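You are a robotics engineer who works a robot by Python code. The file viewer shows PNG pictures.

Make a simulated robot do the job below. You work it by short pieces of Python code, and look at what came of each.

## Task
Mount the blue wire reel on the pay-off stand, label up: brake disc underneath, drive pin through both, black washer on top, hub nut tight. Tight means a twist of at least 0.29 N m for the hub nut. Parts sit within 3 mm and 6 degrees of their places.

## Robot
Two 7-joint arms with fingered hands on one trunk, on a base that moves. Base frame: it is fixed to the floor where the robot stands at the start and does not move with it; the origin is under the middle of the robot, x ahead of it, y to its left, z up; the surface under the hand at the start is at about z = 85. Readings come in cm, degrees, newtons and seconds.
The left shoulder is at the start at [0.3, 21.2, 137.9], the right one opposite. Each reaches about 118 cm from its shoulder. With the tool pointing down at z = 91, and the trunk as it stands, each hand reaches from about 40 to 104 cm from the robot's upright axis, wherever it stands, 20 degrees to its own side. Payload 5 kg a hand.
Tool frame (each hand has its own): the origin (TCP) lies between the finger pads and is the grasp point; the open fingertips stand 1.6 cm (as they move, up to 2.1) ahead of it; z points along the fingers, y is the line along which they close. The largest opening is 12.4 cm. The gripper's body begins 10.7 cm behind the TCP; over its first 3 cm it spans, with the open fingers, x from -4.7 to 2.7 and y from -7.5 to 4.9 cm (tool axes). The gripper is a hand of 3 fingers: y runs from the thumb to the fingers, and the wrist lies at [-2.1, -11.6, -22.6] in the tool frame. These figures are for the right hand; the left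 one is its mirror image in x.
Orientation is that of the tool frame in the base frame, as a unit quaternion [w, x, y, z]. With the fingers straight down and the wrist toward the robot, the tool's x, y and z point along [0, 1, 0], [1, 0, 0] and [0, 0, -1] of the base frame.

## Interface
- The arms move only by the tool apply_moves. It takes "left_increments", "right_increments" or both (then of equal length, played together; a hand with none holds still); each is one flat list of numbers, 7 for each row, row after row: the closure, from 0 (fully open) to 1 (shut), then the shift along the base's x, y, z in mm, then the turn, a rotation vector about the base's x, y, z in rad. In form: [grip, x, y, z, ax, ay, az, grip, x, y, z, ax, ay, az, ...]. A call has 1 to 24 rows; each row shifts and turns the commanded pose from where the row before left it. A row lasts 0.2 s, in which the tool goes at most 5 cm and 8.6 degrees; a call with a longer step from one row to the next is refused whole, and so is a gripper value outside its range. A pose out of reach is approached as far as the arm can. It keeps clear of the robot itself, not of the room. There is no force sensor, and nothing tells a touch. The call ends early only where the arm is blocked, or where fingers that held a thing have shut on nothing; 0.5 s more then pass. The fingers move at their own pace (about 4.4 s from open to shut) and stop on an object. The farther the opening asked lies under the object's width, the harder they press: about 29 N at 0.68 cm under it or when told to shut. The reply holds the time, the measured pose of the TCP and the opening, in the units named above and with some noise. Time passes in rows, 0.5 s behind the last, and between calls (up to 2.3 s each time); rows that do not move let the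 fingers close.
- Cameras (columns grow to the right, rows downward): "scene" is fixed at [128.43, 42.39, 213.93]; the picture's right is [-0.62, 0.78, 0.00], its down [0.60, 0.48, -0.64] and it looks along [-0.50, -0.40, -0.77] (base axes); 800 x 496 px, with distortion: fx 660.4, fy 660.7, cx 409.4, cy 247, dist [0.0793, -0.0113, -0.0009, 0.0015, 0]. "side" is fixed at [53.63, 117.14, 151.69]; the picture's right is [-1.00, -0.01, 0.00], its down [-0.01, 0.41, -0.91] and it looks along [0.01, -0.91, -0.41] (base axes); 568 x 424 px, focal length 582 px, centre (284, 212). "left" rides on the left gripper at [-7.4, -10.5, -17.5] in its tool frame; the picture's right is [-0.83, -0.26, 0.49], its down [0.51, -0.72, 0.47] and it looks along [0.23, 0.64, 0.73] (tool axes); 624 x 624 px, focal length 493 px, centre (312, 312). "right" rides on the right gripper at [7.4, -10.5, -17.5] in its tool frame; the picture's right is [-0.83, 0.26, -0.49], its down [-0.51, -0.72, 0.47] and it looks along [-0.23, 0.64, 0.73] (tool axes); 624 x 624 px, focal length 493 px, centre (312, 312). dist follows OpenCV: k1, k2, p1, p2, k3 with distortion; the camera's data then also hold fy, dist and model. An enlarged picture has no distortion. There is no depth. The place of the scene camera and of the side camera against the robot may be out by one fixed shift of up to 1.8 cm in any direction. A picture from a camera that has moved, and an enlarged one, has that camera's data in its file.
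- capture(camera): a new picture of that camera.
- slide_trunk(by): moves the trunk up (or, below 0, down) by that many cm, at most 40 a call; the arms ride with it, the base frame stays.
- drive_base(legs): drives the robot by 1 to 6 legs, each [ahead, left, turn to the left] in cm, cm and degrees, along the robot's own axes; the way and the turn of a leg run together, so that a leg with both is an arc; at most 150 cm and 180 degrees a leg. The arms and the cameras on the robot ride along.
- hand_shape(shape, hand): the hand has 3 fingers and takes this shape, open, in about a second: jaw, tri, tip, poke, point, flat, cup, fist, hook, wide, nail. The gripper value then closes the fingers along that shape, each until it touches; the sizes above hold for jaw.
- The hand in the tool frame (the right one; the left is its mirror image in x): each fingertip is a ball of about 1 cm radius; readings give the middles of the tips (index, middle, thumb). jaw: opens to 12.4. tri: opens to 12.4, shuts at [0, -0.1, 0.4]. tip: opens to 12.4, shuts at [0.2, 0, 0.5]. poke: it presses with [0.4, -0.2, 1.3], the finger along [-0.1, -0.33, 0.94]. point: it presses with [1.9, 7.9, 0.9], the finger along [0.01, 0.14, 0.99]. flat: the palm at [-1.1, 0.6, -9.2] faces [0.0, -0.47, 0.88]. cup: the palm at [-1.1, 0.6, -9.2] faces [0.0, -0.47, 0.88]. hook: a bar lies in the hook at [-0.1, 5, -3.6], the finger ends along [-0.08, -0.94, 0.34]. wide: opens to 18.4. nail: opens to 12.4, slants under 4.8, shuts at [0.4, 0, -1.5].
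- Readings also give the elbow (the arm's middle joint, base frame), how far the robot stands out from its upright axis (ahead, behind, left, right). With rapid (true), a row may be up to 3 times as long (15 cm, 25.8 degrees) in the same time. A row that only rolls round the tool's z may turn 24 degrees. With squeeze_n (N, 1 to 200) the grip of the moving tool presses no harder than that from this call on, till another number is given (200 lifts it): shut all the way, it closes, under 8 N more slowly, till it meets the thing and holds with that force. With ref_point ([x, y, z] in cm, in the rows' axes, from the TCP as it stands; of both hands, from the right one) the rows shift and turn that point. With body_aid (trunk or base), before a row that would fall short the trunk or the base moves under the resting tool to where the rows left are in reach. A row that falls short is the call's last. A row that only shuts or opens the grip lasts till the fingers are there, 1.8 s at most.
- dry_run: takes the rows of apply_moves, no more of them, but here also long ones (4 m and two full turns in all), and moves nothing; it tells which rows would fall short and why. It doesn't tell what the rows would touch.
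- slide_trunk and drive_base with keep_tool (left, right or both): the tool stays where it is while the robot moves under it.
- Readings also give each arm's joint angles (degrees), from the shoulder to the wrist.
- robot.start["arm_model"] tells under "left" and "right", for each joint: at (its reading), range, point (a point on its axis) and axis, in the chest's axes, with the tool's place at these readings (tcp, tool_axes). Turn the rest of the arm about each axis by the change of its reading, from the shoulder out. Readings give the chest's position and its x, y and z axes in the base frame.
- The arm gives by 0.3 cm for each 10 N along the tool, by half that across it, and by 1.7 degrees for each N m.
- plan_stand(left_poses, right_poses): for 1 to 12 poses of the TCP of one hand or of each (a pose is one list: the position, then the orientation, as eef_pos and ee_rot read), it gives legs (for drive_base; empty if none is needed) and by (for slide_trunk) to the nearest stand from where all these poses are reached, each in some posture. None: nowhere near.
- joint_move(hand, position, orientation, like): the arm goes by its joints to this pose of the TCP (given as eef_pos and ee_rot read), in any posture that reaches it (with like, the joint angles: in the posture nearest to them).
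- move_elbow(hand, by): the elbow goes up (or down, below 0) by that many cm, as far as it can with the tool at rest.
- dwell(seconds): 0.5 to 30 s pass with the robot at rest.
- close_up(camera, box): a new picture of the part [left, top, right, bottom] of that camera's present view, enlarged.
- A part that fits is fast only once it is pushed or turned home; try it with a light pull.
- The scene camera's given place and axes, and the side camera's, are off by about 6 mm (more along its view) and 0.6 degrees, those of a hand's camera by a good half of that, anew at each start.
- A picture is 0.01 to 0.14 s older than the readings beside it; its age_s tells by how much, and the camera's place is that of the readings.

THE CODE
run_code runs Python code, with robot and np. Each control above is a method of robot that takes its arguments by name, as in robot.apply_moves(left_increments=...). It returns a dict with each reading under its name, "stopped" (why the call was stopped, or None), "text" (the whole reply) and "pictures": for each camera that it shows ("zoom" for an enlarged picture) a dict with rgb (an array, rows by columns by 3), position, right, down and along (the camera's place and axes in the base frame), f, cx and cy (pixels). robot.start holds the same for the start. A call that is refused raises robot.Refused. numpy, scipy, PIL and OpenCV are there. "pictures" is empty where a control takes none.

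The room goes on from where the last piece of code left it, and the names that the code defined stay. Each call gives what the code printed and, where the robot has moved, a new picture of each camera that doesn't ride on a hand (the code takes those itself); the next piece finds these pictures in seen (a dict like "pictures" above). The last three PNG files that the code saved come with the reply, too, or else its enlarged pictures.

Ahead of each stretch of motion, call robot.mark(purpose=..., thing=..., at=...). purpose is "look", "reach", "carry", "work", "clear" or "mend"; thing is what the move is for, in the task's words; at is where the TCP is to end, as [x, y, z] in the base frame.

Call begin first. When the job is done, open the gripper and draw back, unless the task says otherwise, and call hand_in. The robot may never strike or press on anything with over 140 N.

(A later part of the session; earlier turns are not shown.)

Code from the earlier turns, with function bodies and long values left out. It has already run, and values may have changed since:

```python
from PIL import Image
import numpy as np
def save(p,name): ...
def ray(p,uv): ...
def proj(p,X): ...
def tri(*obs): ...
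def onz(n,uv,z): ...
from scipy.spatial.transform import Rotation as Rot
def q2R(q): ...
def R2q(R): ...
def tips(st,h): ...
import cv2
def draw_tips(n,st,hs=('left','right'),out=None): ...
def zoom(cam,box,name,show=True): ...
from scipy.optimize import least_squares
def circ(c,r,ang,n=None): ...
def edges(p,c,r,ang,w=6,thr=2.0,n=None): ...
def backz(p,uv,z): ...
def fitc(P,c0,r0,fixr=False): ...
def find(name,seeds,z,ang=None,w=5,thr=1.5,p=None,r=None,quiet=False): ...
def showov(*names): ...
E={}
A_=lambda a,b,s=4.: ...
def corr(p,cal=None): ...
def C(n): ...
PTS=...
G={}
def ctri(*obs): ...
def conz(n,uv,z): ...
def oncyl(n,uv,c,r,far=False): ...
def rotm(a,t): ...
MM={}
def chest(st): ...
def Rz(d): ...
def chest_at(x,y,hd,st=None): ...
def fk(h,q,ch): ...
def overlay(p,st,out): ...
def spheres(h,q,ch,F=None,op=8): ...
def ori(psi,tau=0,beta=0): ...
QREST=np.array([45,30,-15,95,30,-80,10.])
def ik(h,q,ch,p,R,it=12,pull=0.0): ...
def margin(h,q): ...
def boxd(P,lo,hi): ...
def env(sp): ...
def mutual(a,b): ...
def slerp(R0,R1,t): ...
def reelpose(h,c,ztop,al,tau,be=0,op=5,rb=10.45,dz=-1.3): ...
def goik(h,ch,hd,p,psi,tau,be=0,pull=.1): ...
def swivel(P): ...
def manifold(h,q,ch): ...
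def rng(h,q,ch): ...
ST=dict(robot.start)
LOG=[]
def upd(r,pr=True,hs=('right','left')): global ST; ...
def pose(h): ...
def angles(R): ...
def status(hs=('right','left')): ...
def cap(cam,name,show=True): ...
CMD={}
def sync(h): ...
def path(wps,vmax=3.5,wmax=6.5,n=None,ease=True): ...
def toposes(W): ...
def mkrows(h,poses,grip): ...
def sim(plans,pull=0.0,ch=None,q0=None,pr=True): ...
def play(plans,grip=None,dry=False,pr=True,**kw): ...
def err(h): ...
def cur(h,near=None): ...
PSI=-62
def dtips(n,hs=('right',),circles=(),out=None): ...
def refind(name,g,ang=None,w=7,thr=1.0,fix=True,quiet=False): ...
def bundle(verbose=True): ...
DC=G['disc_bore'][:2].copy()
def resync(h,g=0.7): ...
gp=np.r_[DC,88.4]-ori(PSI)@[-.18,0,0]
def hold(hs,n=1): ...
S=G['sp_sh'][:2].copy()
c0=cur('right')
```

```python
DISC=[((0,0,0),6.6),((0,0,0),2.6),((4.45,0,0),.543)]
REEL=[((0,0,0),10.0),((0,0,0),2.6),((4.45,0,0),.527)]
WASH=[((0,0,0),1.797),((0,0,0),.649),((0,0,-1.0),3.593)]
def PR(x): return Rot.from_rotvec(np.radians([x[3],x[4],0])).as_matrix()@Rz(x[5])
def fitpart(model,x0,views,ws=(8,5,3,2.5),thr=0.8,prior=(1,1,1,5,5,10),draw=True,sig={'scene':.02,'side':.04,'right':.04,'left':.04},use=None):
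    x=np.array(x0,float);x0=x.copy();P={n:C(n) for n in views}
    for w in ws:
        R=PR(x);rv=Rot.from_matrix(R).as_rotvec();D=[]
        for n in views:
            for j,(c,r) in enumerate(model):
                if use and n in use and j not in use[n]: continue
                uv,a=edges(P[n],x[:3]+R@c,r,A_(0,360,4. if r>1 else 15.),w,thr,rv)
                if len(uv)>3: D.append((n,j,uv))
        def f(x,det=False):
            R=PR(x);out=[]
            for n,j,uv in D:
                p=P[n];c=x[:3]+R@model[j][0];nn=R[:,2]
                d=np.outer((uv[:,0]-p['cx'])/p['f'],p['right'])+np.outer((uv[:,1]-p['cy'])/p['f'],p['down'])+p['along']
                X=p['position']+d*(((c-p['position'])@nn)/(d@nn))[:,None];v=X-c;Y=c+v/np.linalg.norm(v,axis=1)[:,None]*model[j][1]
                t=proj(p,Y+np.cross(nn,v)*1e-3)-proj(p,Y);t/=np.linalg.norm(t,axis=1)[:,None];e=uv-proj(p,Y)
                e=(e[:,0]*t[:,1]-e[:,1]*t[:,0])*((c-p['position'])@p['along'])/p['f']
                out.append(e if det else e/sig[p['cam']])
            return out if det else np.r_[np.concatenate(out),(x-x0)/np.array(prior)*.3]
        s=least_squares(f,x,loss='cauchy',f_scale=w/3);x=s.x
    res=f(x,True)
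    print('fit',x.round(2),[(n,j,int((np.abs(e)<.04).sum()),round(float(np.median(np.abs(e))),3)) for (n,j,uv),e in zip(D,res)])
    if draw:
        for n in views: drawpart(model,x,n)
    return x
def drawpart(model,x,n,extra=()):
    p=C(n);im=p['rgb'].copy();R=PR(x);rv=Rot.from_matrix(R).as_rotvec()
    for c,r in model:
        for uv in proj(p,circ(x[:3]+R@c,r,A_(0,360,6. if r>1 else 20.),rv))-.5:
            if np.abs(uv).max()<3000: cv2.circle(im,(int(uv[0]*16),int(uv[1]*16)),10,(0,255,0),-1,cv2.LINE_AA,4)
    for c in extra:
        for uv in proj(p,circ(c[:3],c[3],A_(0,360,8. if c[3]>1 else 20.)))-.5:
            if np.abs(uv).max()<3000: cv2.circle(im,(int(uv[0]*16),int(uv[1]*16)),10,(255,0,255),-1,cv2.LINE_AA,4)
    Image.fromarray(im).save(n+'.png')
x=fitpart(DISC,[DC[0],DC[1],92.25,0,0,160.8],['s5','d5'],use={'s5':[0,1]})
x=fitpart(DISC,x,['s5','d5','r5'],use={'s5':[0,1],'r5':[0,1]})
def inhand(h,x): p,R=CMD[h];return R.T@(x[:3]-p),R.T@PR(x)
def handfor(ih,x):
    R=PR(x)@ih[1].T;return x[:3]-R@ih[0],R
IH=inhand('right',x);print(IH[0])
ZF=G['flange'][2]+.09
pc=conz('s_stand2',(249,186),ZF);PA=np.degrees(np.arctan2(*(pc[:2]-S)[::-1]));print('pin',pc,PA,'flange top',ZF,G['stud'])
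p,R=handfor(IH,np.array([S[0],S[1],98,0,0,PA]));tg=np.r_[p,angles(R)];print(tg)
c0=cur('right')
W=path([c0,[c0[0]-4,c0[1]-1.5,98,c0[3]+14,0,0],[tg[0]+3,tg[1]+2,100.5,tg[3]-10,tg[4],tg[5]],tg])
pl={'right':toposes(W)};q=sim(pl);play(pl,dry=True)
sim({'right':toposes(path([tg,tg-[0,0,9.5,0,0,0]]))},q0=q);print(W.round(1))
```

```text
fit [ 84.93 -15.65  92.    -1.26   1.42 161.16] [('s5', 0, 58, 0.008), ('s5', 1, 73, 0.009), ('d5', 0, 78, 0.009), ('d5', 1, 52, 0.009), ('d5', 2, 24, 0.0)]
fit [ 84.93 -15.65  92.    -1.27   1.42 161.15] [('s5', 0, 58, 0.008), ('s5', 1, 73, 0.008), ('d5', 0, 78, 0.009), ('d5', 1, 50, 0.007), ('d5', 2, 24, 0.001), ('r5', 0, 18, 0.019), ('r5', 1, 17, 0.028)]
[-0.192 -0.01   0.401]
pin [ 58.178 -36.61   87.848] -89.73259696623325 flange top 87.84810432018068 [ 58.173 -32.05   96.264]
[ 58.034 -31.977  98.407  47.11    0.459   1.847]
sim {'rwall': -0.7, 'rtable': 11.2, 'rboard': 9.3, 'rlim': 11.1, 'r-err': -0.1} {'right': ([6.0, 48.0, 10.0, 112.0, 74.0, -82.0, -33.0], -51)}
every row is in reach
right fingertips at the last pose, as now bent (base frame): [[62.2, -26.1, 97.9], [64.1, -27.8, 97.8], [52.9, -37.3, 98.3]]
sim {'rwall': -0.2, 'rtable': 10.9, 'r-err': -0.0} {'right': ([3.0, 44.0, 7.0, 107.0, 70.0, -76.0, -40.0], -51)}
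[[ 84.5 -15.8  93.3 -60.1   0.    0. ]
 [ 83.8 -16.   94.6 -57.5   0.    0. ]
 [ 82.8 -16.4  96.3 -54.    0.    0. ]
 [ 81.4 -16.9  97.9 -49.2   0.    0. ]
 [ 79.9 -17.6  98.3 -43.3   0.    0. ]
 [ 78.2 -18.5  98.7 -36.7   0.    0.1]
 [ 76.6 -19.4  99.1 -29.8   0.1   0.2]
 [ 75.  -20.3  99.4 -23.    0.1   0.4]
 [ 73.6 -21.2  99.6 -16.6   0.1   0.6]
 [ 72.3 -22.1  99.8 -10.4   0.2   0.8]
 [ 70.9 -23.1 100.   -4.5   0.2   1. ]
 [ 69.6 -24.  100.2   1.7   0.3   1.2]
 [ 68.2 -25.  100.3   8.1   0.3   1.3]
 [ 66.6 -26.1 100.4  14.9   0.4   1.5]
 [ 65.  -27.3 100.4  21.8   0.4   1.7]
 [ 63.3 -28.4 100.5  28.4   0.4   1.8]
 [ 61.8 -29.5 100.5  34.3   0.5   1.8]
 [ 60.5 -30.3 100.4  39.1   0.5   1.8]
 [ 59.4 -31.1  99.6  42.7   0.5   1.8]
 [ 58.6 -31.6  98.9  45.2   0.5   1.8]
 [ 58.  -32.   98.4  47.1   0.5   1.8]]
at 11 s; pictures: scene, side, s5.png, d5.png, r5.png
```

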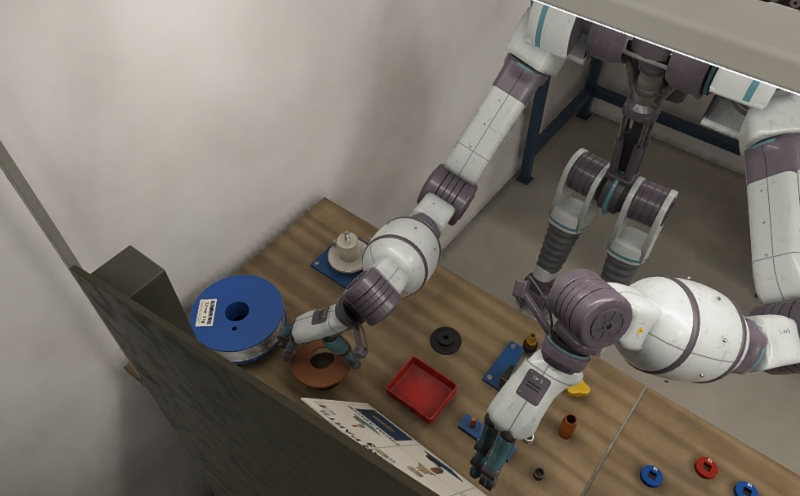

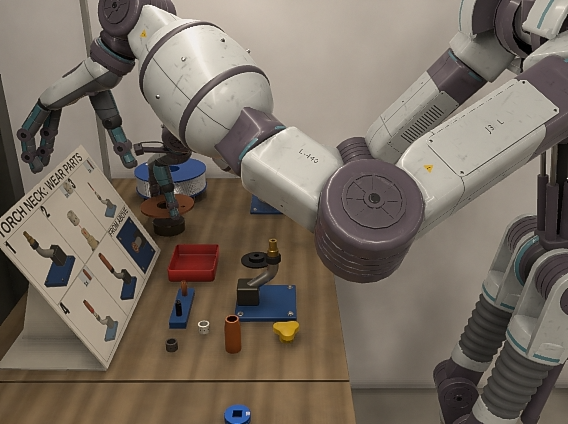

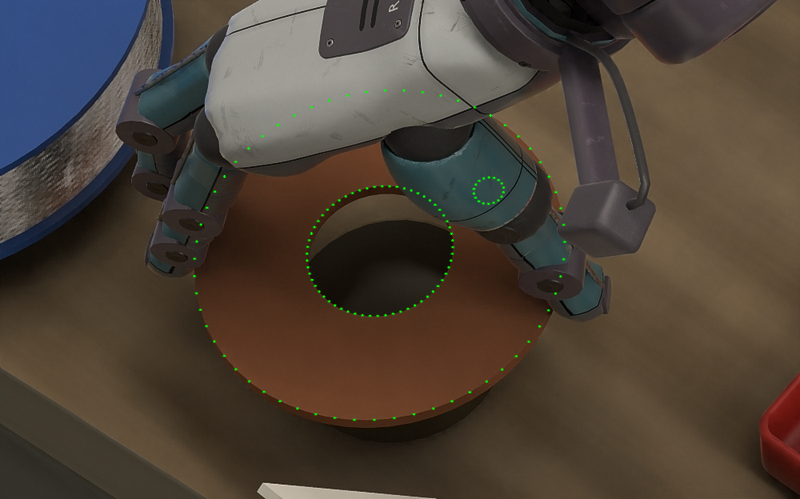

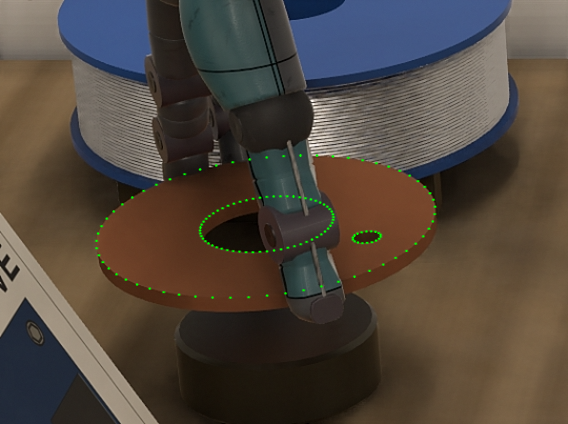

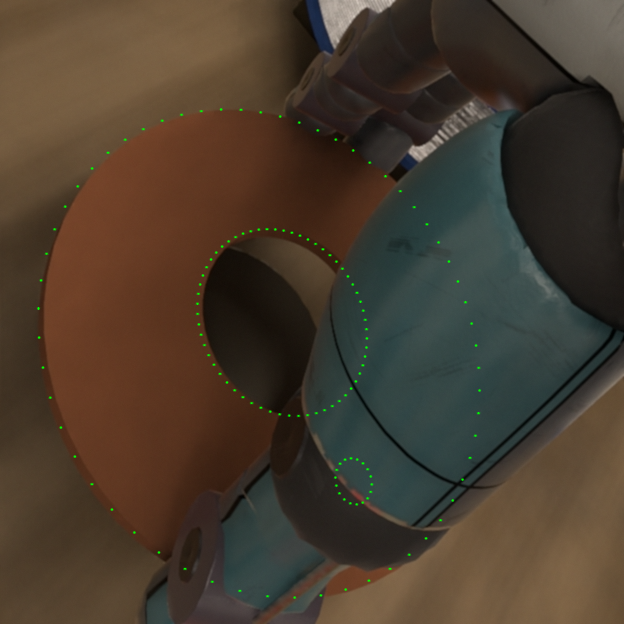

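```python
ch=chest(ST);q0=np.array(ST['right_joint angles']);ql=np.array(ST['left_joint angles'])
for qq in sorted(manifold('right',q0,ch),key=lambda q:swivel(fk('right',q,ch)[2])):
    F=fk('right',qq,ch);sw=swivel(F[2])
    if -30<sw<15: print('sw',round(sw),'elbow',F[2][3].round(1),end=' ');sim(pl,q0={'right':qq,'left':ql})
k=11
qm=sim({'right':pl['right'][:k]})['right']
for qq in sorted(manifold('right',qm,ch),key=lambda q:swivel(fk('right',q,ch)[2])):
    F=fk('right',qq,ch);sw=swivel(F[2])
    if -45<sw<10: print('mid sw',round(sw),'elbow',F[2][3].round(1),end=' ');sim({'right':pl['right'][k:]},q0={'right':qq,'left':ql})
```

```text
sw -27 elbow [ 38.1 -21.4 102.7] sim {'rwall': -5.0, 'rtable': 11.9, 'rboard': 9.3, 'rlim': 10.3, 'r-err': -0.1} {'right': ([4.0, 58.0, 4.0, 112.0, 80.0, -72.0, -30.0], -63)}
sw -19 elbow [ 37.4 -18.  101.3] sim {'rwall': -0.7, 'rtable': 11.2, 'rboard': 9.3, 'rlim': 11.1, 'r-err': -0.1} {'right': ([6.0, 48.0, 10.0, 112.0, 74.0, -82.0, -33.0], -51)}
sw -11 elbow [ 36.8 -14.4 100.4] sim {'rwall': 3.4, 'rtable': 10.8, 'rboard': 9.3, 'rlim': 12.6, 'r-err': -0.1} {'right': ([9.0, 40.0, 15.0, 112.0, 69.0, -91.0, -36.0], -39)}
sw -3 elbow [ 36.4 -10.6  99.9] sim {'rwall': 5.4, 'rtable': 10.8, 'rboard': 9.3, 'rlim': 14.9, 'r-err': -0.1} {'right': ([12.0, 32.0, 19.0, 112.0, 63.0, -99.0, -39.0], -29)}
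sw 6 elbow [ 36.2  -6.7 100. ] sim {'rwall': 5.8, 'rtable': 10.8, 'rboard': 9.3, 'rlim': 8.1, 'r-err': -0.1} {'right': ([16.0, 24.0, 24.0, 112.0, 57.0, -107.0, -44.0], -19)}
sw 14 elbow [ 36.1  -2.7 100.7] sim {'rwall': 5.8, 'rtable': 11.1, 'rtorch': 14.1, 'rboard': 9.3, 'rlim': 1.3, 'r-err': -0.1} {'right': ([19.0, 17.0, 28.0, 112.0, 50.0, -114.0, -49.0], -9)}
sim {'rwall': 9.7, 'rtable': 11.2, 'rboard': 9.3, 'rlim': 11.1, 'r-err': -0.0} {'right': ([24.0, 32.0, -6.0, 115.0, 26.0, -90.0, 22.0], -34)}
mid sw -43 elbow [ 22.7 -40.9 103.5] sim {'rwall': -4.5, 'r-err': -0.1} {'right': ([5.0, 57.0, 5.0, 112.0, 79.0, -73.0, -31.0], -61)}
mid sw -34 elbow [ 22.9 -36.7 100.4] sim {'rwall': -0.7, 'r-err': -0.1} {'right': ([6.0, 48.0, 10.0, 112.0, 74.0, -82.0, -33.0], -51)}
mid sw -26 elbow [ 23.3 -32.   97.8] sim {'rwall': 3.1, 'r-err': -0.1} {'right': ([9.0, 41.0, 14.0, 112.0, 70.0, -90.0, -35.0], -41)}
mid sw -18 elbow [ 24.  -27.1  95.9] sim {'rwall': 5.0, 'r-err': -0.1} {'right': ([11.0, 33.0, 18.0, 112.0, 64.0, -98.0, -38.0], -31)}
mid sw -9 elbow [ 24.9 -22.   94.7] sim {'rwall': 5.8, 'rtable': 14.7, 'rlim': 10.4, 'r-err': -0.1} {'right': ([14.0, 27.0, 22.0, 112.0, 59.0, -105.0, -42.0], -22)}
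mid sw -1 elbow [ 26.1 -16.9  94.3] sim {'rwall': 5.8, 'rtable': 13.8, 'rlim': 4.1, 'r-err': -0.1} {'right': ([18.0, 20.0, 26.0, 112.0, 53.0, -111.0, -47.0], -13)}
mid sw 7 elbow [ 27.5 -11.8  94.5] sim {'rwall': 5.8, 'rtable': 13.0, 'rlim': 0.0, 'r-err': -0.1} {'right': ([20.0, 16.0, 29.0, 112.0, 49.0, -115.0, -50.0], -7)}
at 11 s; pictures: none, as the robot has not moved
```

```python
try:
    r=upd(robot.move_elbow(hand='right',by=-1.3),hs=('right',));print(r['text'].split('\n')[0]);print(err('right'))
except robot.Refused as e: print('refused',e)
q=sim(pl)
wc=env(spheres('right',q['right'],chest(ST)))['wall']
if wc>3.5:
    play(pl)
    zoom('right',[130,220,530,620],'r6');zoom('scene',[295,190,400,290],'s6')
```

```text
t 11.9 base [6.48, 9.72, 0.1] out [89.6, 26.0, 55.4, 35.1] chest [5.34, 10.06, 138.13]
right [ 85.07 -15.34  92.23] [-62.12  -0.11  -0.03] w 11.76 tips [[0.86, 7.11, 0.44], [-1.53, 7.09, 0.53], [-0.05, -7.55, 0.16]] q [  40.9    5.5  -13.    81.6  -23.4 -100.5   64.2] elb [37.08, -14.81, 100.51] sw -12 {'table': 10.7, 'board': 7.5}
time: 11.9
(array([-0.03,  0.23, -0.17]), array([-0.11, -0.03, -0.12]))
sim {'rwall': 3.1, 'rtable': 10.7, 'rboard': 9.3, 'rlim': 12.2, 'r-err': -0.1} {'right': ([9.0, 41.0, 14.0, 112.0, 70.0, -90.0, -35.0], -41)}
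at 12 s; pictures: scene, side
```

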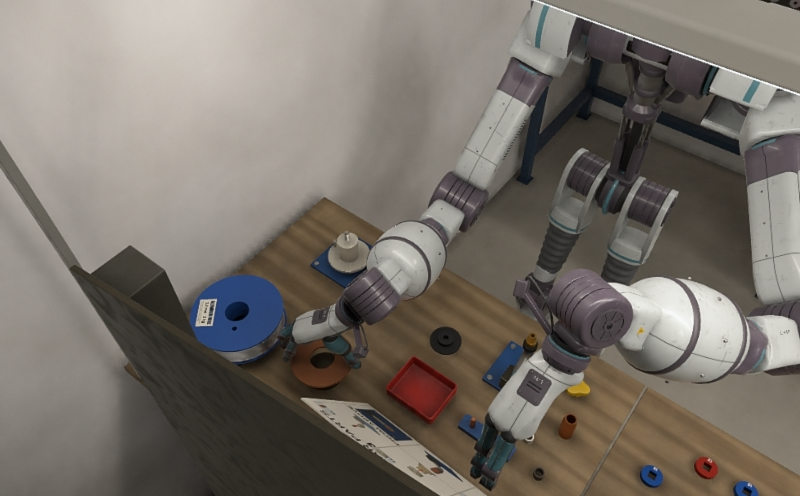

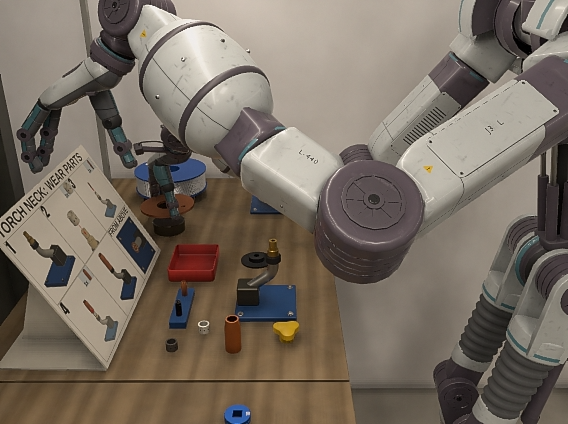

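```python
play({'right':pl['right'][:15]})
q=sim({'right':pl['right'][15:]})
wc=env(spheres('right',q['right'],chest(ST)))['wall']
if wc>2.3:
    play({'right':pl['right'][15:]})
    zoom('right',[130,220,530,620],'r6');zoom('scene',[295,190,400,290],'s6')
```

```text
["right joints allow a turn about the tool's z of: [150.0, -190.0]"]
t 15.4 base [6.48, 9.71, 0.1] out [89.6, 26.0, 55.3, 60.3] chest [5.22, 9.86, 138.18]
right [ 65.28 -27.16 100.56] [21.76  0.36  1.55] w 11.76 tips [[0.96, 7.06, 0.32], [-1.58, 6.98, 0.52], [-0.11, -7.6, 0.21]] q [ 17.   39.    4.  115.3  50.5 -85.4  -4.8] elb [17.62, -41.54, 102.22] sw -39 {'wall': 5.0}
 err right [0.31 0.14 0.12] [-0.1  -0.1  -0.01]
sim {'rwall': 1.0, 'r-err': -0.1} {'right': ([8.0, 45.0, 12.0, 112.0, 72.0, -86.0, -34.0], -46)}
at 15 s; pictures: scene, side
```

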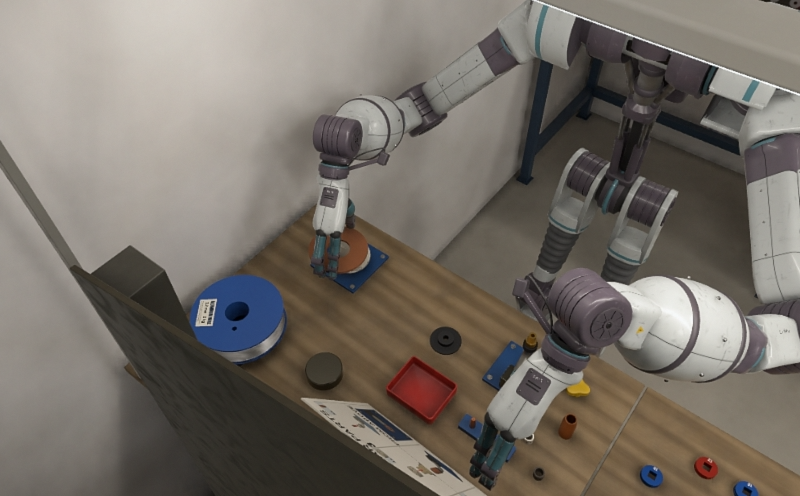

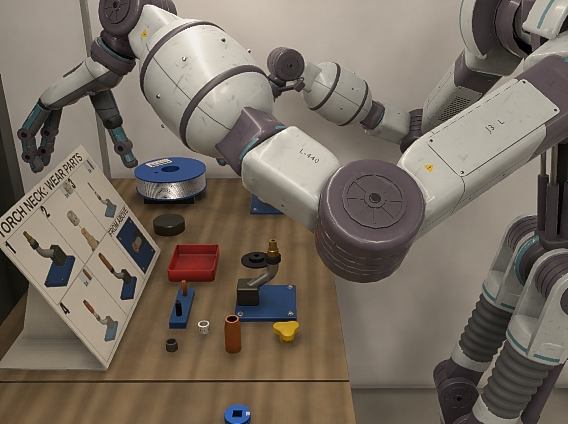

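```python
cap('right','r6a',False)
r=upd(robot.move_elbow(hand='right',by=-6),hs=('right',));print(err('right'))
q=sim({'right':pl['right'][15:]})
wc=env(spheres('right',q['right'],chest(ST)))['wall']
if wc>3.5:
    play({'right':pl['right'][15:]})
    zoom('right',[130,220,530,620],'r6');zoom('scene',[295,190,400,290],'s6')
```

```text
t 16.8 base [6.48, 9.72, 0.1] out [89.6, 26.0, 55.3, 52.5] chest [5.21, 9.89, 138.21]
right [ 65.22 -27.27 100.47] [21.5   0.49  1.74] w 11.71 tips [[0.93, 7.04, 0.47], [-1.58, 6.98, 0.52], [0.09, -7.51, 0.04]] q [ 19.5  24.   13.4 115.1  41.1 -97.1 -15.9] elb [20.36, -31.69, 96.55] sw -20 {}
(array([0.25, 0.03, 0.03]), array([ 0.02,  0.09, -0.26]))
sim {'rwall': 5.8, 'rlim': 14.2, 'r-err': -0.1} {'right': ([13.0, 30.0, 20.0, 112.0, 62.0, -101.0, -40.0], -27)}
["right joints allow a turn about the tool's z of: [190.0, -170.0]"]
t 18.4 base [6.49, 9.72, 0.1] out [89.6, 26.0, 55.3, 61.5] chest [5.24, 9.9, 138.2]
right [ 58.24 -31.88  98.32] [47.03  0.35  1.83] w 11.8 tips [[0.76, 6.96, 0.39], [-1.58, 6.98, 0.52], [-0.03, -7.53, 0.08]] q [ 11.7  33.2  18.3 112.2  64.3 -97.7 -38.5] elb [14.27, -38.47, 99.06] sw -31 {'wall': 5.2}
 err right [ 0.21  0.1  -0.09] [ 0.07 -0.08 -0.08]
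at 18 s; pictures: scene, side, r6.png, s6.png
```

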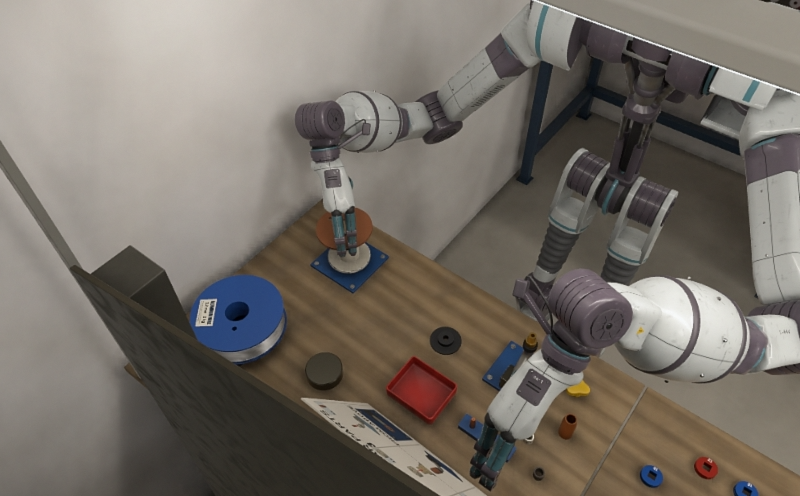

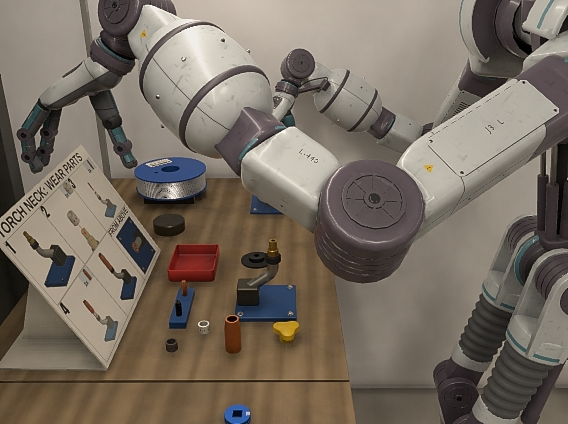

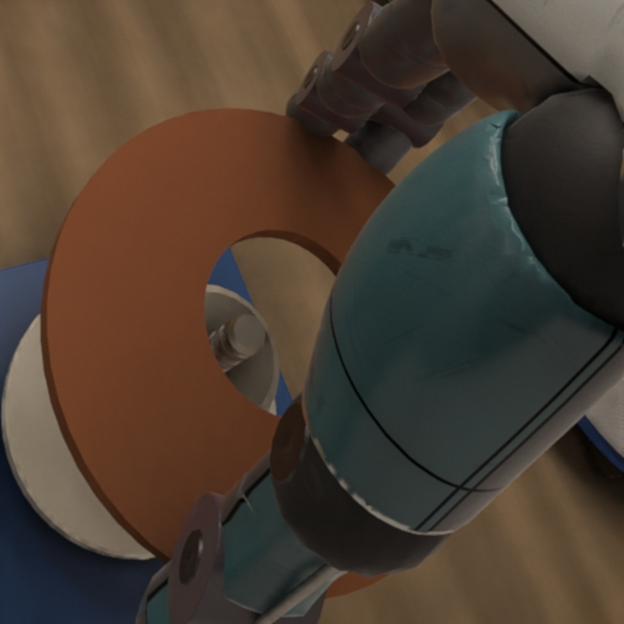

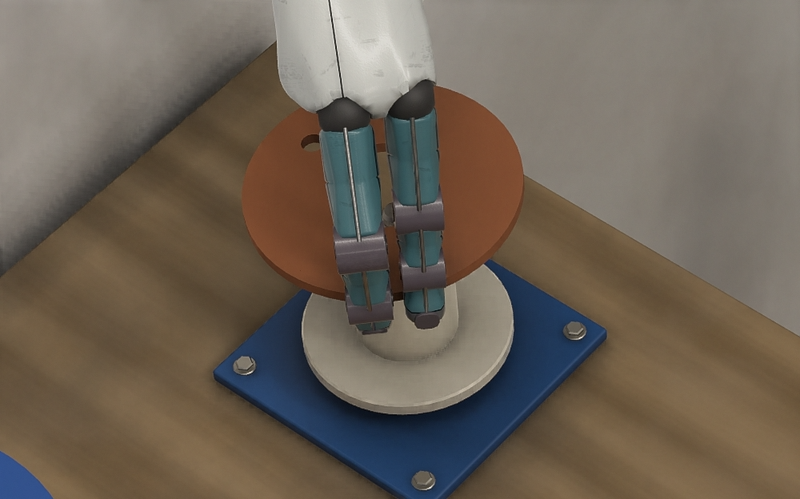

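```python
zoom('scene',[305,200,385,255],'s6')
xr=fitpart(DISC,[S[0]+.1,S[1]+.1,97.95,0,0,-90],['r6'],use={'r6':[0,1]},prior=(1,1,.01,.1,.1,.1),draw=False)
xs=fitpart(DISC,[S[0]+.1,S[1]+.1,97.95,0,0,-90],['s6'],use={'s6':[0,2]},prior=(1,1,.002,2,2,10),ws=(10,6,4,3))
e1=refind('r6',G['flange'],A_(130,215,2),w=6);e2=refind('r6',G['sp_sh'],A_(-50,90,3),w=6);e3=refind('r6',np.r_[S,96.26,.46],A_(0,360,15),w=5,fix=False)
drawpart(DISC,xr,'r6',[G['flange'],G['sp_sh'],np.r_[S,96.26,.46]]);showov('r6')
```

```text
fit [ 58.29 -32.09  97.79  -1.02  -0.09 -90.  ] [('r6', 0, 32, 0.02), ('r6', 1, 13, 0.022)]
fit [ 58.39 -32.    97.95   2.54   0.62 -95.52] [('s6', 0, 22, 0.032), ('s6', 2, 10, 0.018)]
r6 c [ 58.04 -32.12] z 87.75810432018068 r 5.205 n 32 rms 0.010
r6 c [ 57.99 -32.16] z 93.25812099629323 r 2.515 n 34 rms 0.009
r6 c [ 58.   -32.17] z 96.26 r 0.501 n 18 rms 0.010
at 18 s; pictures: s6.png, r6.png, ov_r6.png
```

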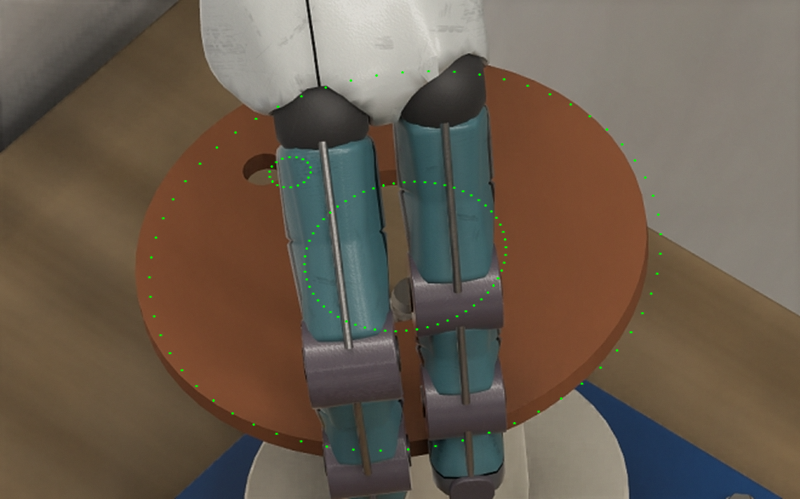

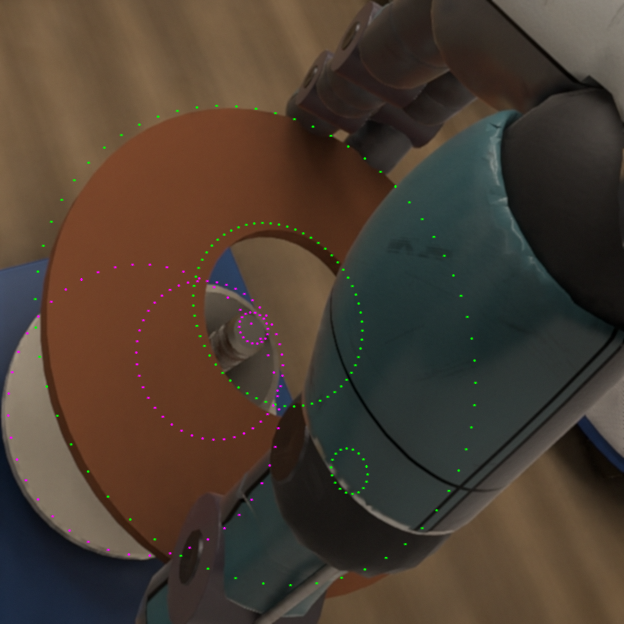

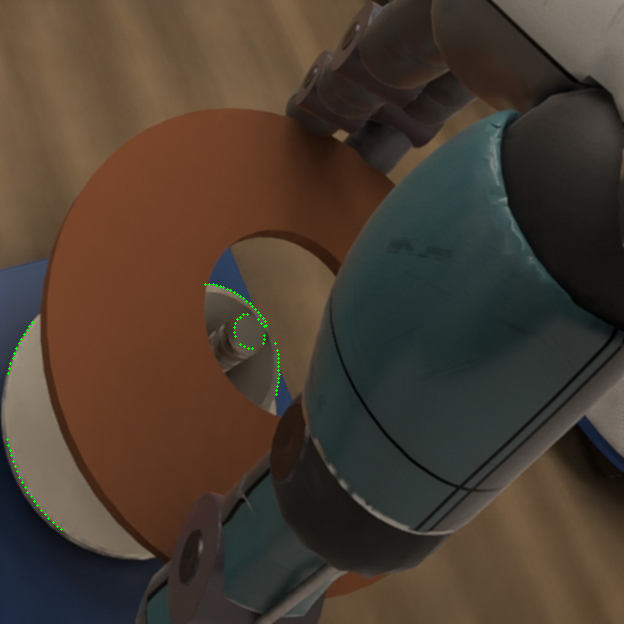

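```python
def seedfit(model,x0,seeds,prior):
    x0=np.array(x0,float);P={n:C(n) for n,_,_ in seeds}
    def f(x):
        R=PR(x);out=[]
        for n,j,uv in seeds:
            uv=np.array(uv,float);p=P[n];c=x[:3]+R@model[j][0];nn=R[:,2]
            d=np.outer((uv[:,0]-p['cx'])/p['f'],p['right'])+np.outer((uv[:,1]-p['cy'])/p['f'],p['down'])+p['along']
            X=p['position']+d*(((c-p['position'])@nn)/(d@nn))[:,None];out.append((np.linalg.norm(X-c,axis=1)-model[j][1])/.03)
        return np.r_[np.concatenate(out),(x-x0)/np.array(prior)]
    s=least_squares(f,x0);print('seed',s.x.round(2),(s.fun[:-6]*.03).round(2));return s.x
xs=seedfit(DISC,[S[0],S[1],97.9,0,0,-90],[('s6',0,[(136,270),(200,147),(262,108),(500,68),(600,125),(648,232),(600,348),(530,405),(300,441),(200,392)]),('s6',2,[(243,170),(262,154),(262,185)])],(1,1,.01,2,2,10))
xs=fitpart(DISC,xs,['s6'],use={'s6':[0,2]},prior=(1,1,.0002,2,2,10),ws=(3,2.5))
xr=seedfit(DISC,[S[0],S[1],97.9,0,0,-90],[('r6',0,[(228,108),(130,139),(70,207),(48,320),(83,458),(150,546),(385,179),(345,594)]),('r6',1,[(205,303),(222,252),(270,230),(330,252),(240,393)])],(1,1,.3,2,2,.1))
xr=fitpart(DISC,xr,['r6'],use={'r6':[0,1]},prior=(1,1,.1,1,1,.1),ws=(3,2.5),thr=.5)
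```

```text
seed [ 58.37 -32.45  97.9    2.39   2.   -91.6 ] [ 0.06 -0.05 -0.24  0.08 -0.02  0.    0.    0.04  0.03 -0.07  0.17  0.12
 -0.04]
fit [ 58.33 -32.52  97.9    1.82   1.7  -91.4 ] [('s6', 0, 58, 0.007), ('s6', 2, 9, 0.022)]
seed [ 58.31 -32.46  98.     1.65   2.55 -90.  ] [-0.   -0.02  0.02 -0.03  0.    0.05 -0.04 -0.02 -0.02  0.03  0.    0.07
  0.03]
fit [ 58.36 -32.46  97.95   1.89   1.66 -90.  ] [('r6', 0, 56, 0.007), ('r6', 1, 64, 0.012)]
at 18 s; pictures: s6.png, r6.png
```

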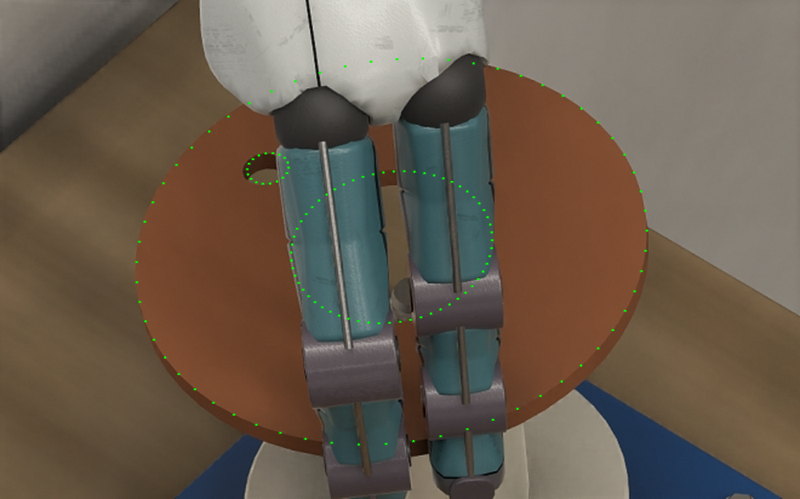

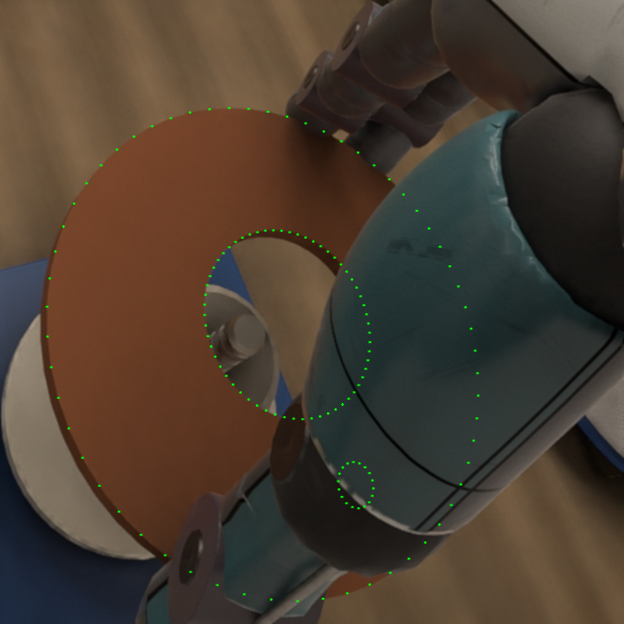

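```python
x=np.array([S[0]+.27,S[1]-.35,97.93,1.85,1.7,-90.7]);IH=inhand('right',x)
def wp(ih,x): p,R=handfor(ih,np.array(x,float));return np.r_[p,angles(R)]
W=path([cur('right'),wp(IH,[*S,95.3,0,0,PA]),wp(IH,[*S,91.0,0,0,PA])],n=9)
sim({'right':toposes(W)})
play({'right':toposes(W)})
zoom('right',[130,220,530,620],'r7');zoom('scene',[308,222,388,277],'s7')
xr=fitpart(DISC,[*S,91,0,0,-90],['r7'],use={'r7':[0,1]},prior=(1,1,.1,1,1,.1),ws=(6,3,2.5),thr=.5)
xs=fitpart(DISC,[*S,91,0,0,-90],['s7'],use={'s7':[0,2]},prior=(1,1,.0002,2,2,10),ws=(5,3,2.5))
```

```text
sim {'rwall': 5.2, 'rtable': 13.4, 'r-err': -0.0} {'right': ([7.0, 31.0, 17.0, 110.0, 60.0, -91.0, -45.0], -32)}
["right joints allow a turn about the tool's z of: [210.0, -170.0]"]
t 20.4 base [6.48, 9.72, 0.1] out [89.7, 26.0, 55.4, 60.2] chest [5.39, 9.87, 138.09]
right [ 57.94 -31.44  91.55] [47.81  0.88 -0.59] w 11.8 tips [[0.76, 6.96, 0.39], [-1.58, 6.98, 0.52], [-0.03, -7.53, 0.08]] q [  7.1  30.8  16.9 110.3  60.2 -91.2 -44.9] elb [10.96, -36.75, 97.3] sw -32 {'wall': 6.5}
 err right [0.2  0.18 0.1 ] [-0.12  0.2  -0.27]
fit [ 58.04 -32.05  91.19  -0.63   0.54 -90.  ] [('r7', 0, 26, 0.022), ('r7', 1, 23, 0.022)]
fit [ 57.99 -32.19  91.    -0.51   0.42 -88.81] [('s7', 0, 64, 0.005), ('s7', 2, 24, 0.003)]
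at 20 s; pictures: scene, side, r7.png, s7.png
```

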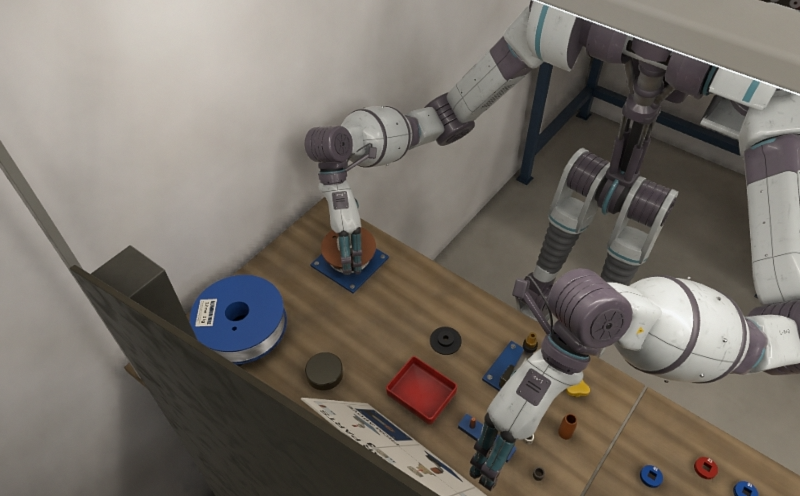

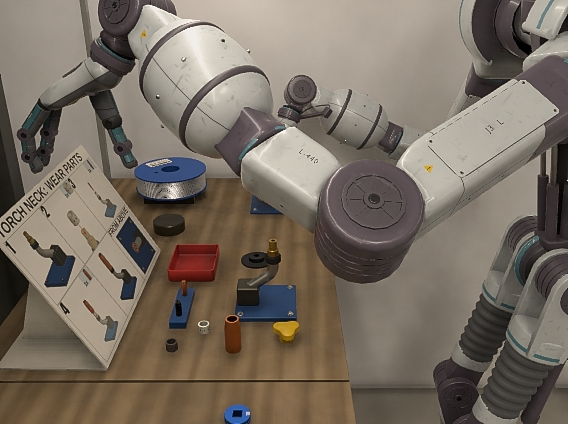

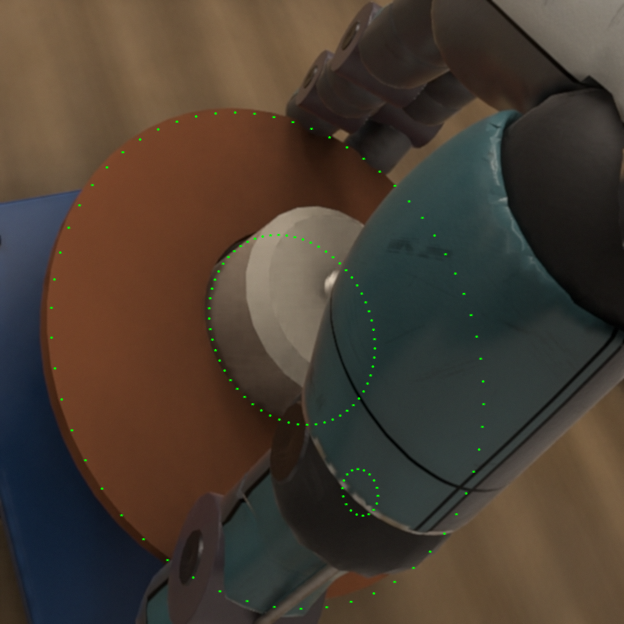

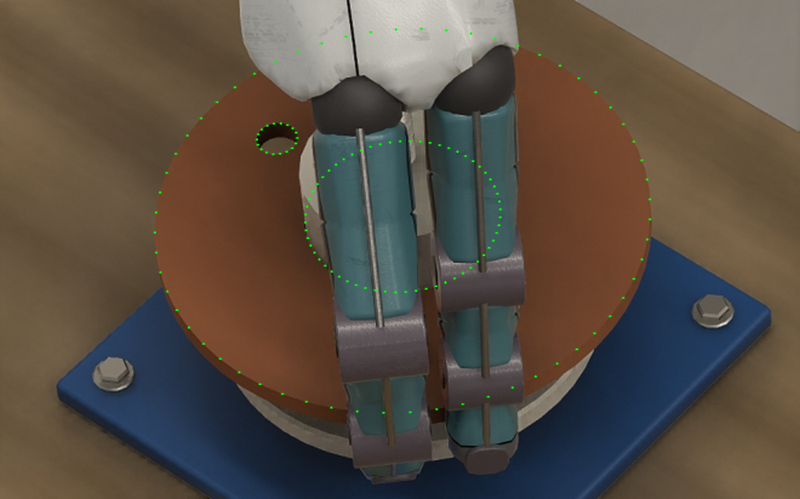

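```python
c0=cur('right')
play({'right':toposes(path([c0,c0+[.04,0,-2.7,-.5,0,0]],n=6))})
zoom('scene',[308,225,388,280],'s8');zoom('right',[130,220,530,620],'r8')
xs=fitpart(DISC,[*S,88.45,0,0,-90],['s8'],use={'s8':[0]},prior=(1,1,.0002,2,2,.1),ws=(6,3,2.5))
```

```text
["right joints allow a turn about the tool's z of: [220.0, -170.0]"]
t 22.1 base [6.48, 9.72, 0.1] out [89.6, 26.0, 55.4, 60.2] chest [5.37, 9.89, 138.1]
right [ 57.91 -31.51  88.75] [47.55  0.66 -0.5 ] w 11.8 tips [[0.78, 7.06, 0.46], [-1.58, 6.98, 0.52], [-0.03, -7.53, 0.08]] q [  5.8  29.9  16.3 108.5  59.2 -88.6 -46.7] elb [10.11, -35.82, 96.92] sw -33 {'wall': 6.8, 'table': 10.6}
 err right [0.13 0.11 0.  ] [ 0.1   0.12 -0.03]
fit [ 58.15 -32.11  88.45  -0.35   0.22 -90.  ] [('s8', 0, 71, 0.001)]
at 22 s; pictures: scene, side, r8.png, s8.png
```

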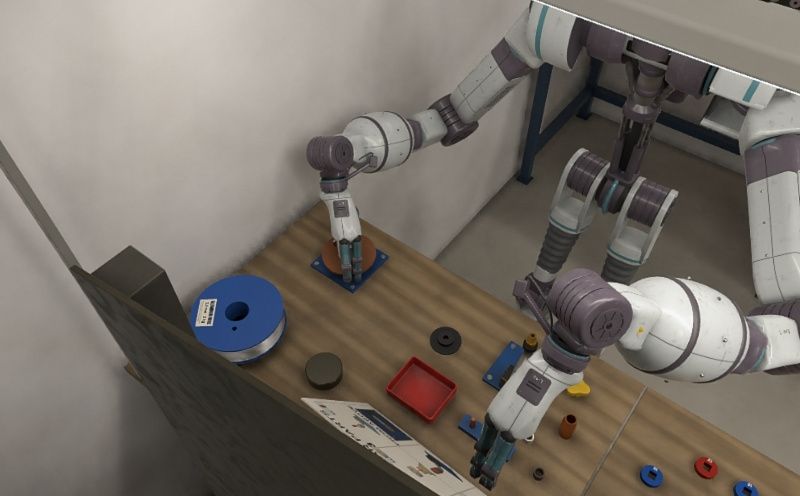

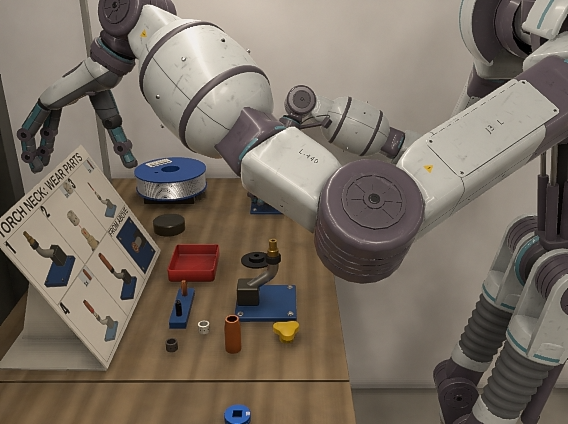

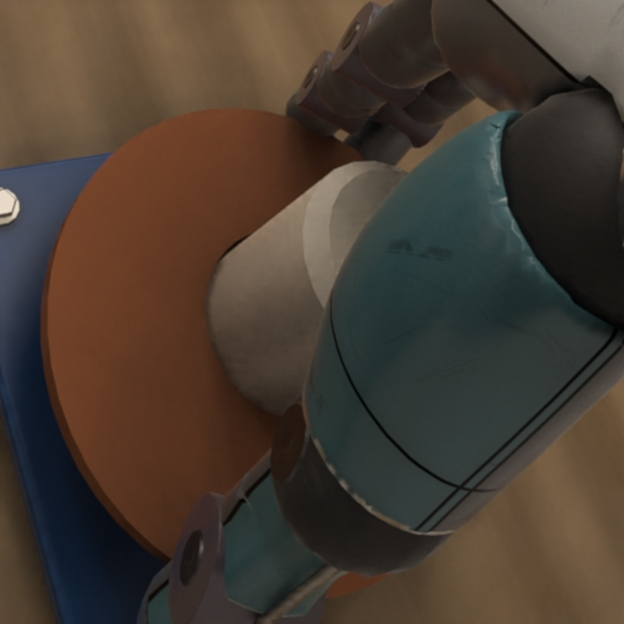

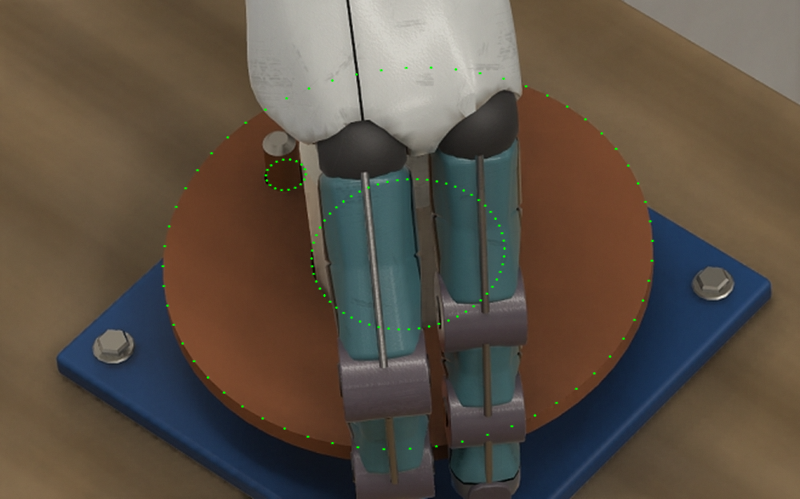

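```python
WJ=np.ones(7)
def ik(h,q,ch,p,R,it=12,pull=0.0):
    q=np.array(q,float);rg=MM[h]['rg']
    for k in range(it):
        pp,RR,P,A=fk(h,q,ch)
        e=np.r_[(p-pp)/30,Rot.from_matrix(R@RR.T).as_rotvec()]
        if k>0 and np.linalg.norm(e)<3e-4: break
        J=np.r_[np.cross(A,pp-P).T/30,A.T]*WJ
        Jp=J.T@np.linalg.inv(J@J.T+3e-4*np.eye(6));dq=Jp@e
        sat=((q>=rg[:,1]-1e-6)&(dq>0))|((q<=rg[:,0]+1e-6)&(dq<0))
        if sat.any():
            J[:,sat]=0;Jp=J.T@np.linalg.inv(J@J.T+3e-4*np.eye(6));dq=Jp@e
        if pull and k==0: dq+=(np.eye(7)-Jp@J)@(np.radians(QREST-q)*pull*np.array([1,1,1,1,.3,.3,.1]))
        dq=dq*WJ
        dq*=min(1,0.4/np.abs(dq).max()) if np.abs(dq).max()>0 else 1
        q=np.clip(q+np.degrees(dq),rg[:,0],rg[:,1])
    return q,np.linalg.norm(e)
for s in LOG:
    F=fk('right',s['right_joint angles'],chest(s));print(s['time'],s['right_joint angles'],round(swivel(F[2]),1))
_env=env
def env(sp):
    d=_env(sp);P,r=sp[:-7,:3],sp[:-7,3]
    d['stand']=(boxd(P,[56,-34.5,85],[60.5,-29.5,96.3])-r).min();return d
RC=G['reel_bore'][:2].copy();ZR=93.22
def turnpose(psi,dz=0,tau=-3,c=None):
    c=RC if c is None else c
    R=ori(psi,tau);m=np.array([c[0]+6.08*np.cos(np.radians(psi)),c[1]+6.08*np.sin(np.radians(psi)),ZR-1.45+dz])
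    return np.r_[m-R@[0,0,.4],psi,tau,0]
c0=cur('right')
for p0,p1 in((50,-70),(60,-60),(55,-75)):
    W1=path([c0,c0+[0,0,7,0,0,0],c0+[3,-.5,11.5,0,0,0],turnpose(p0,7)-[3,0,0,0,0,0],turnpose(p0,4)])
    q=sim({'right':toposes(W1)})
    W2=np.array([turnpose(a) for a in np.linspace(p0,p1,20)])
    sim({'right':toposes(W2[:1])},q0=q);q=sim({'right':toposes(W2)},q0=q)
    play({'right':toposes(W1)[::4]+toposes(W2)},dry=True)
```

```text
1.7 [41.9, 31.0, -3.5, 102.5, 31.0, -97.2, 9.4] -27.0
2.6 [41.9, 31.0, -3.4, 102.5, 31.0, -97.2, 9.4] -27.1
6.5 [42.8, 10.1, -18.1, 84.3, -17.3, -104.8, 66.7] -19.3
8.0 [40.4, 9.3, -18.9, 78.7, -18.0, -98.3, 70.7] -19.2
9.9 [40.5, 9.3, -18.8, 78.7, -17.7, -98.4, 70.6] -19.2
11.2 [41.9, 9.4, -18.3, 81.4, -17.9, -101.9, 68.6] -18.9
11.9 [40.9, 5.5, -13.0, 81.6, -23.4, -100.5, 64.2] -12.4
15.4 [17.0, 39.0, 4.0, 115.3, 50.5, -85.4, -4.8] -38.8
16.8 [19.5, 24.0, 13.4, 115.1, 41.1, -97.1, -15.9] -20.3
18.4 [11.7, 33.2, 18.3, 112.2, 64.3, -97.7, -38.5] -30.9
20.4 [7.1, 30.8, 16.9, 110.3, 60.2, -91.2, -44.9] -32.3
22.1 [5.8, 29.9, 16.3, 108.5, 59.2, -88.6, -46.7] -32.6
sim {'rwall': 4.0, 'rtable': 11.9, 'rstand': 8.6, 'r-err': -0.0} {'right': ([58.0, 26.0, -5.0, 48.0, 56.0, -82.0, -64.0], -20)}
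sim {'rwall': 4.1, 'rtable': 13.9, 'rstand': 9.2, 'r-err': -0.0} {'right': ([57.0, 25.0, -5.0, 44.0, 56.0, -79.0, -67.0], -20)}
sim {'rwall': 4.1, 'rtable': 13.9, 'rstand': 4.4, 'r-err': -0.0} {'right': ([49.0, 16.0, 2.0, 61.0, -24.0, -84.0, 58.0], -11)}
every row is in reach
right fingertips at the last pose, as now bent (base frame): [[93.5, -49.6, 92.1], [91.3, -50.4, 92.0], [87.8, -36.2, 91.7]]
sim {'rwall': 3.7, 'rtable': 11.9, 'rstand': 8.6, 'r-err': -0.0} {'right': ([61.0, 26.0, -7.0, 43.0, 60.0, -86.0, -73.0], -22)}
sim {'rwall': 3.9, 'rtable': 13.9, 'rstand': 10.4, 'r-err': -0.0} {'right': ([60.0, 25.0, -7.0, 38.0, 60.0, -83.0, -77.0], -22)}
sim {'rwall': 3.9, 'rtable': 13.9, 'rstand': 4.5, 'r-err': -0.0} {'right': ([48.0, 18.0, -0.0, 63.0, -17.0, -79.0, 51.0], -14)}
every row is in reach
right fingertips at the last pose, as now bent (base frame): [[95.6, -48.5, 92.1], [93.4, -49.6, 92.0], [87.5, -36.3, 91.7]]
sim {'rwall': 3.9, 'rtable': 11.9, 'rstand': 8.6, 'r-err': -0.0} {'right': ([59.0, 26.0, -6.0, 45.0, 58.0, -84.0, -68.0], -21)}
sim {'rwall': 4.0, 'rtable': 13.9, 'rstand': 9.8, 'r-err': -0.0} {'right': ([59.0, 25.0, -6.0, 41.0, 58.0, -81.0, -72.0], -21)}
sim {'rwall': 3.9, 'rtable': 13.9, 'rstand': 4.5, 'r-err': -0.0} {'right': ([50.0, 16.0, 1.0, 60.0, -25.0, -86.0, 63.0], -11)}
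every row is in reach
right fingertips at the last pose, as now bent (base frame): [[92.5, -50.0, 92.1], [90.1, -50.5, 92.0], [87.9, -36.1, 91.7]]
at 22 s; pictures: scene, side
```

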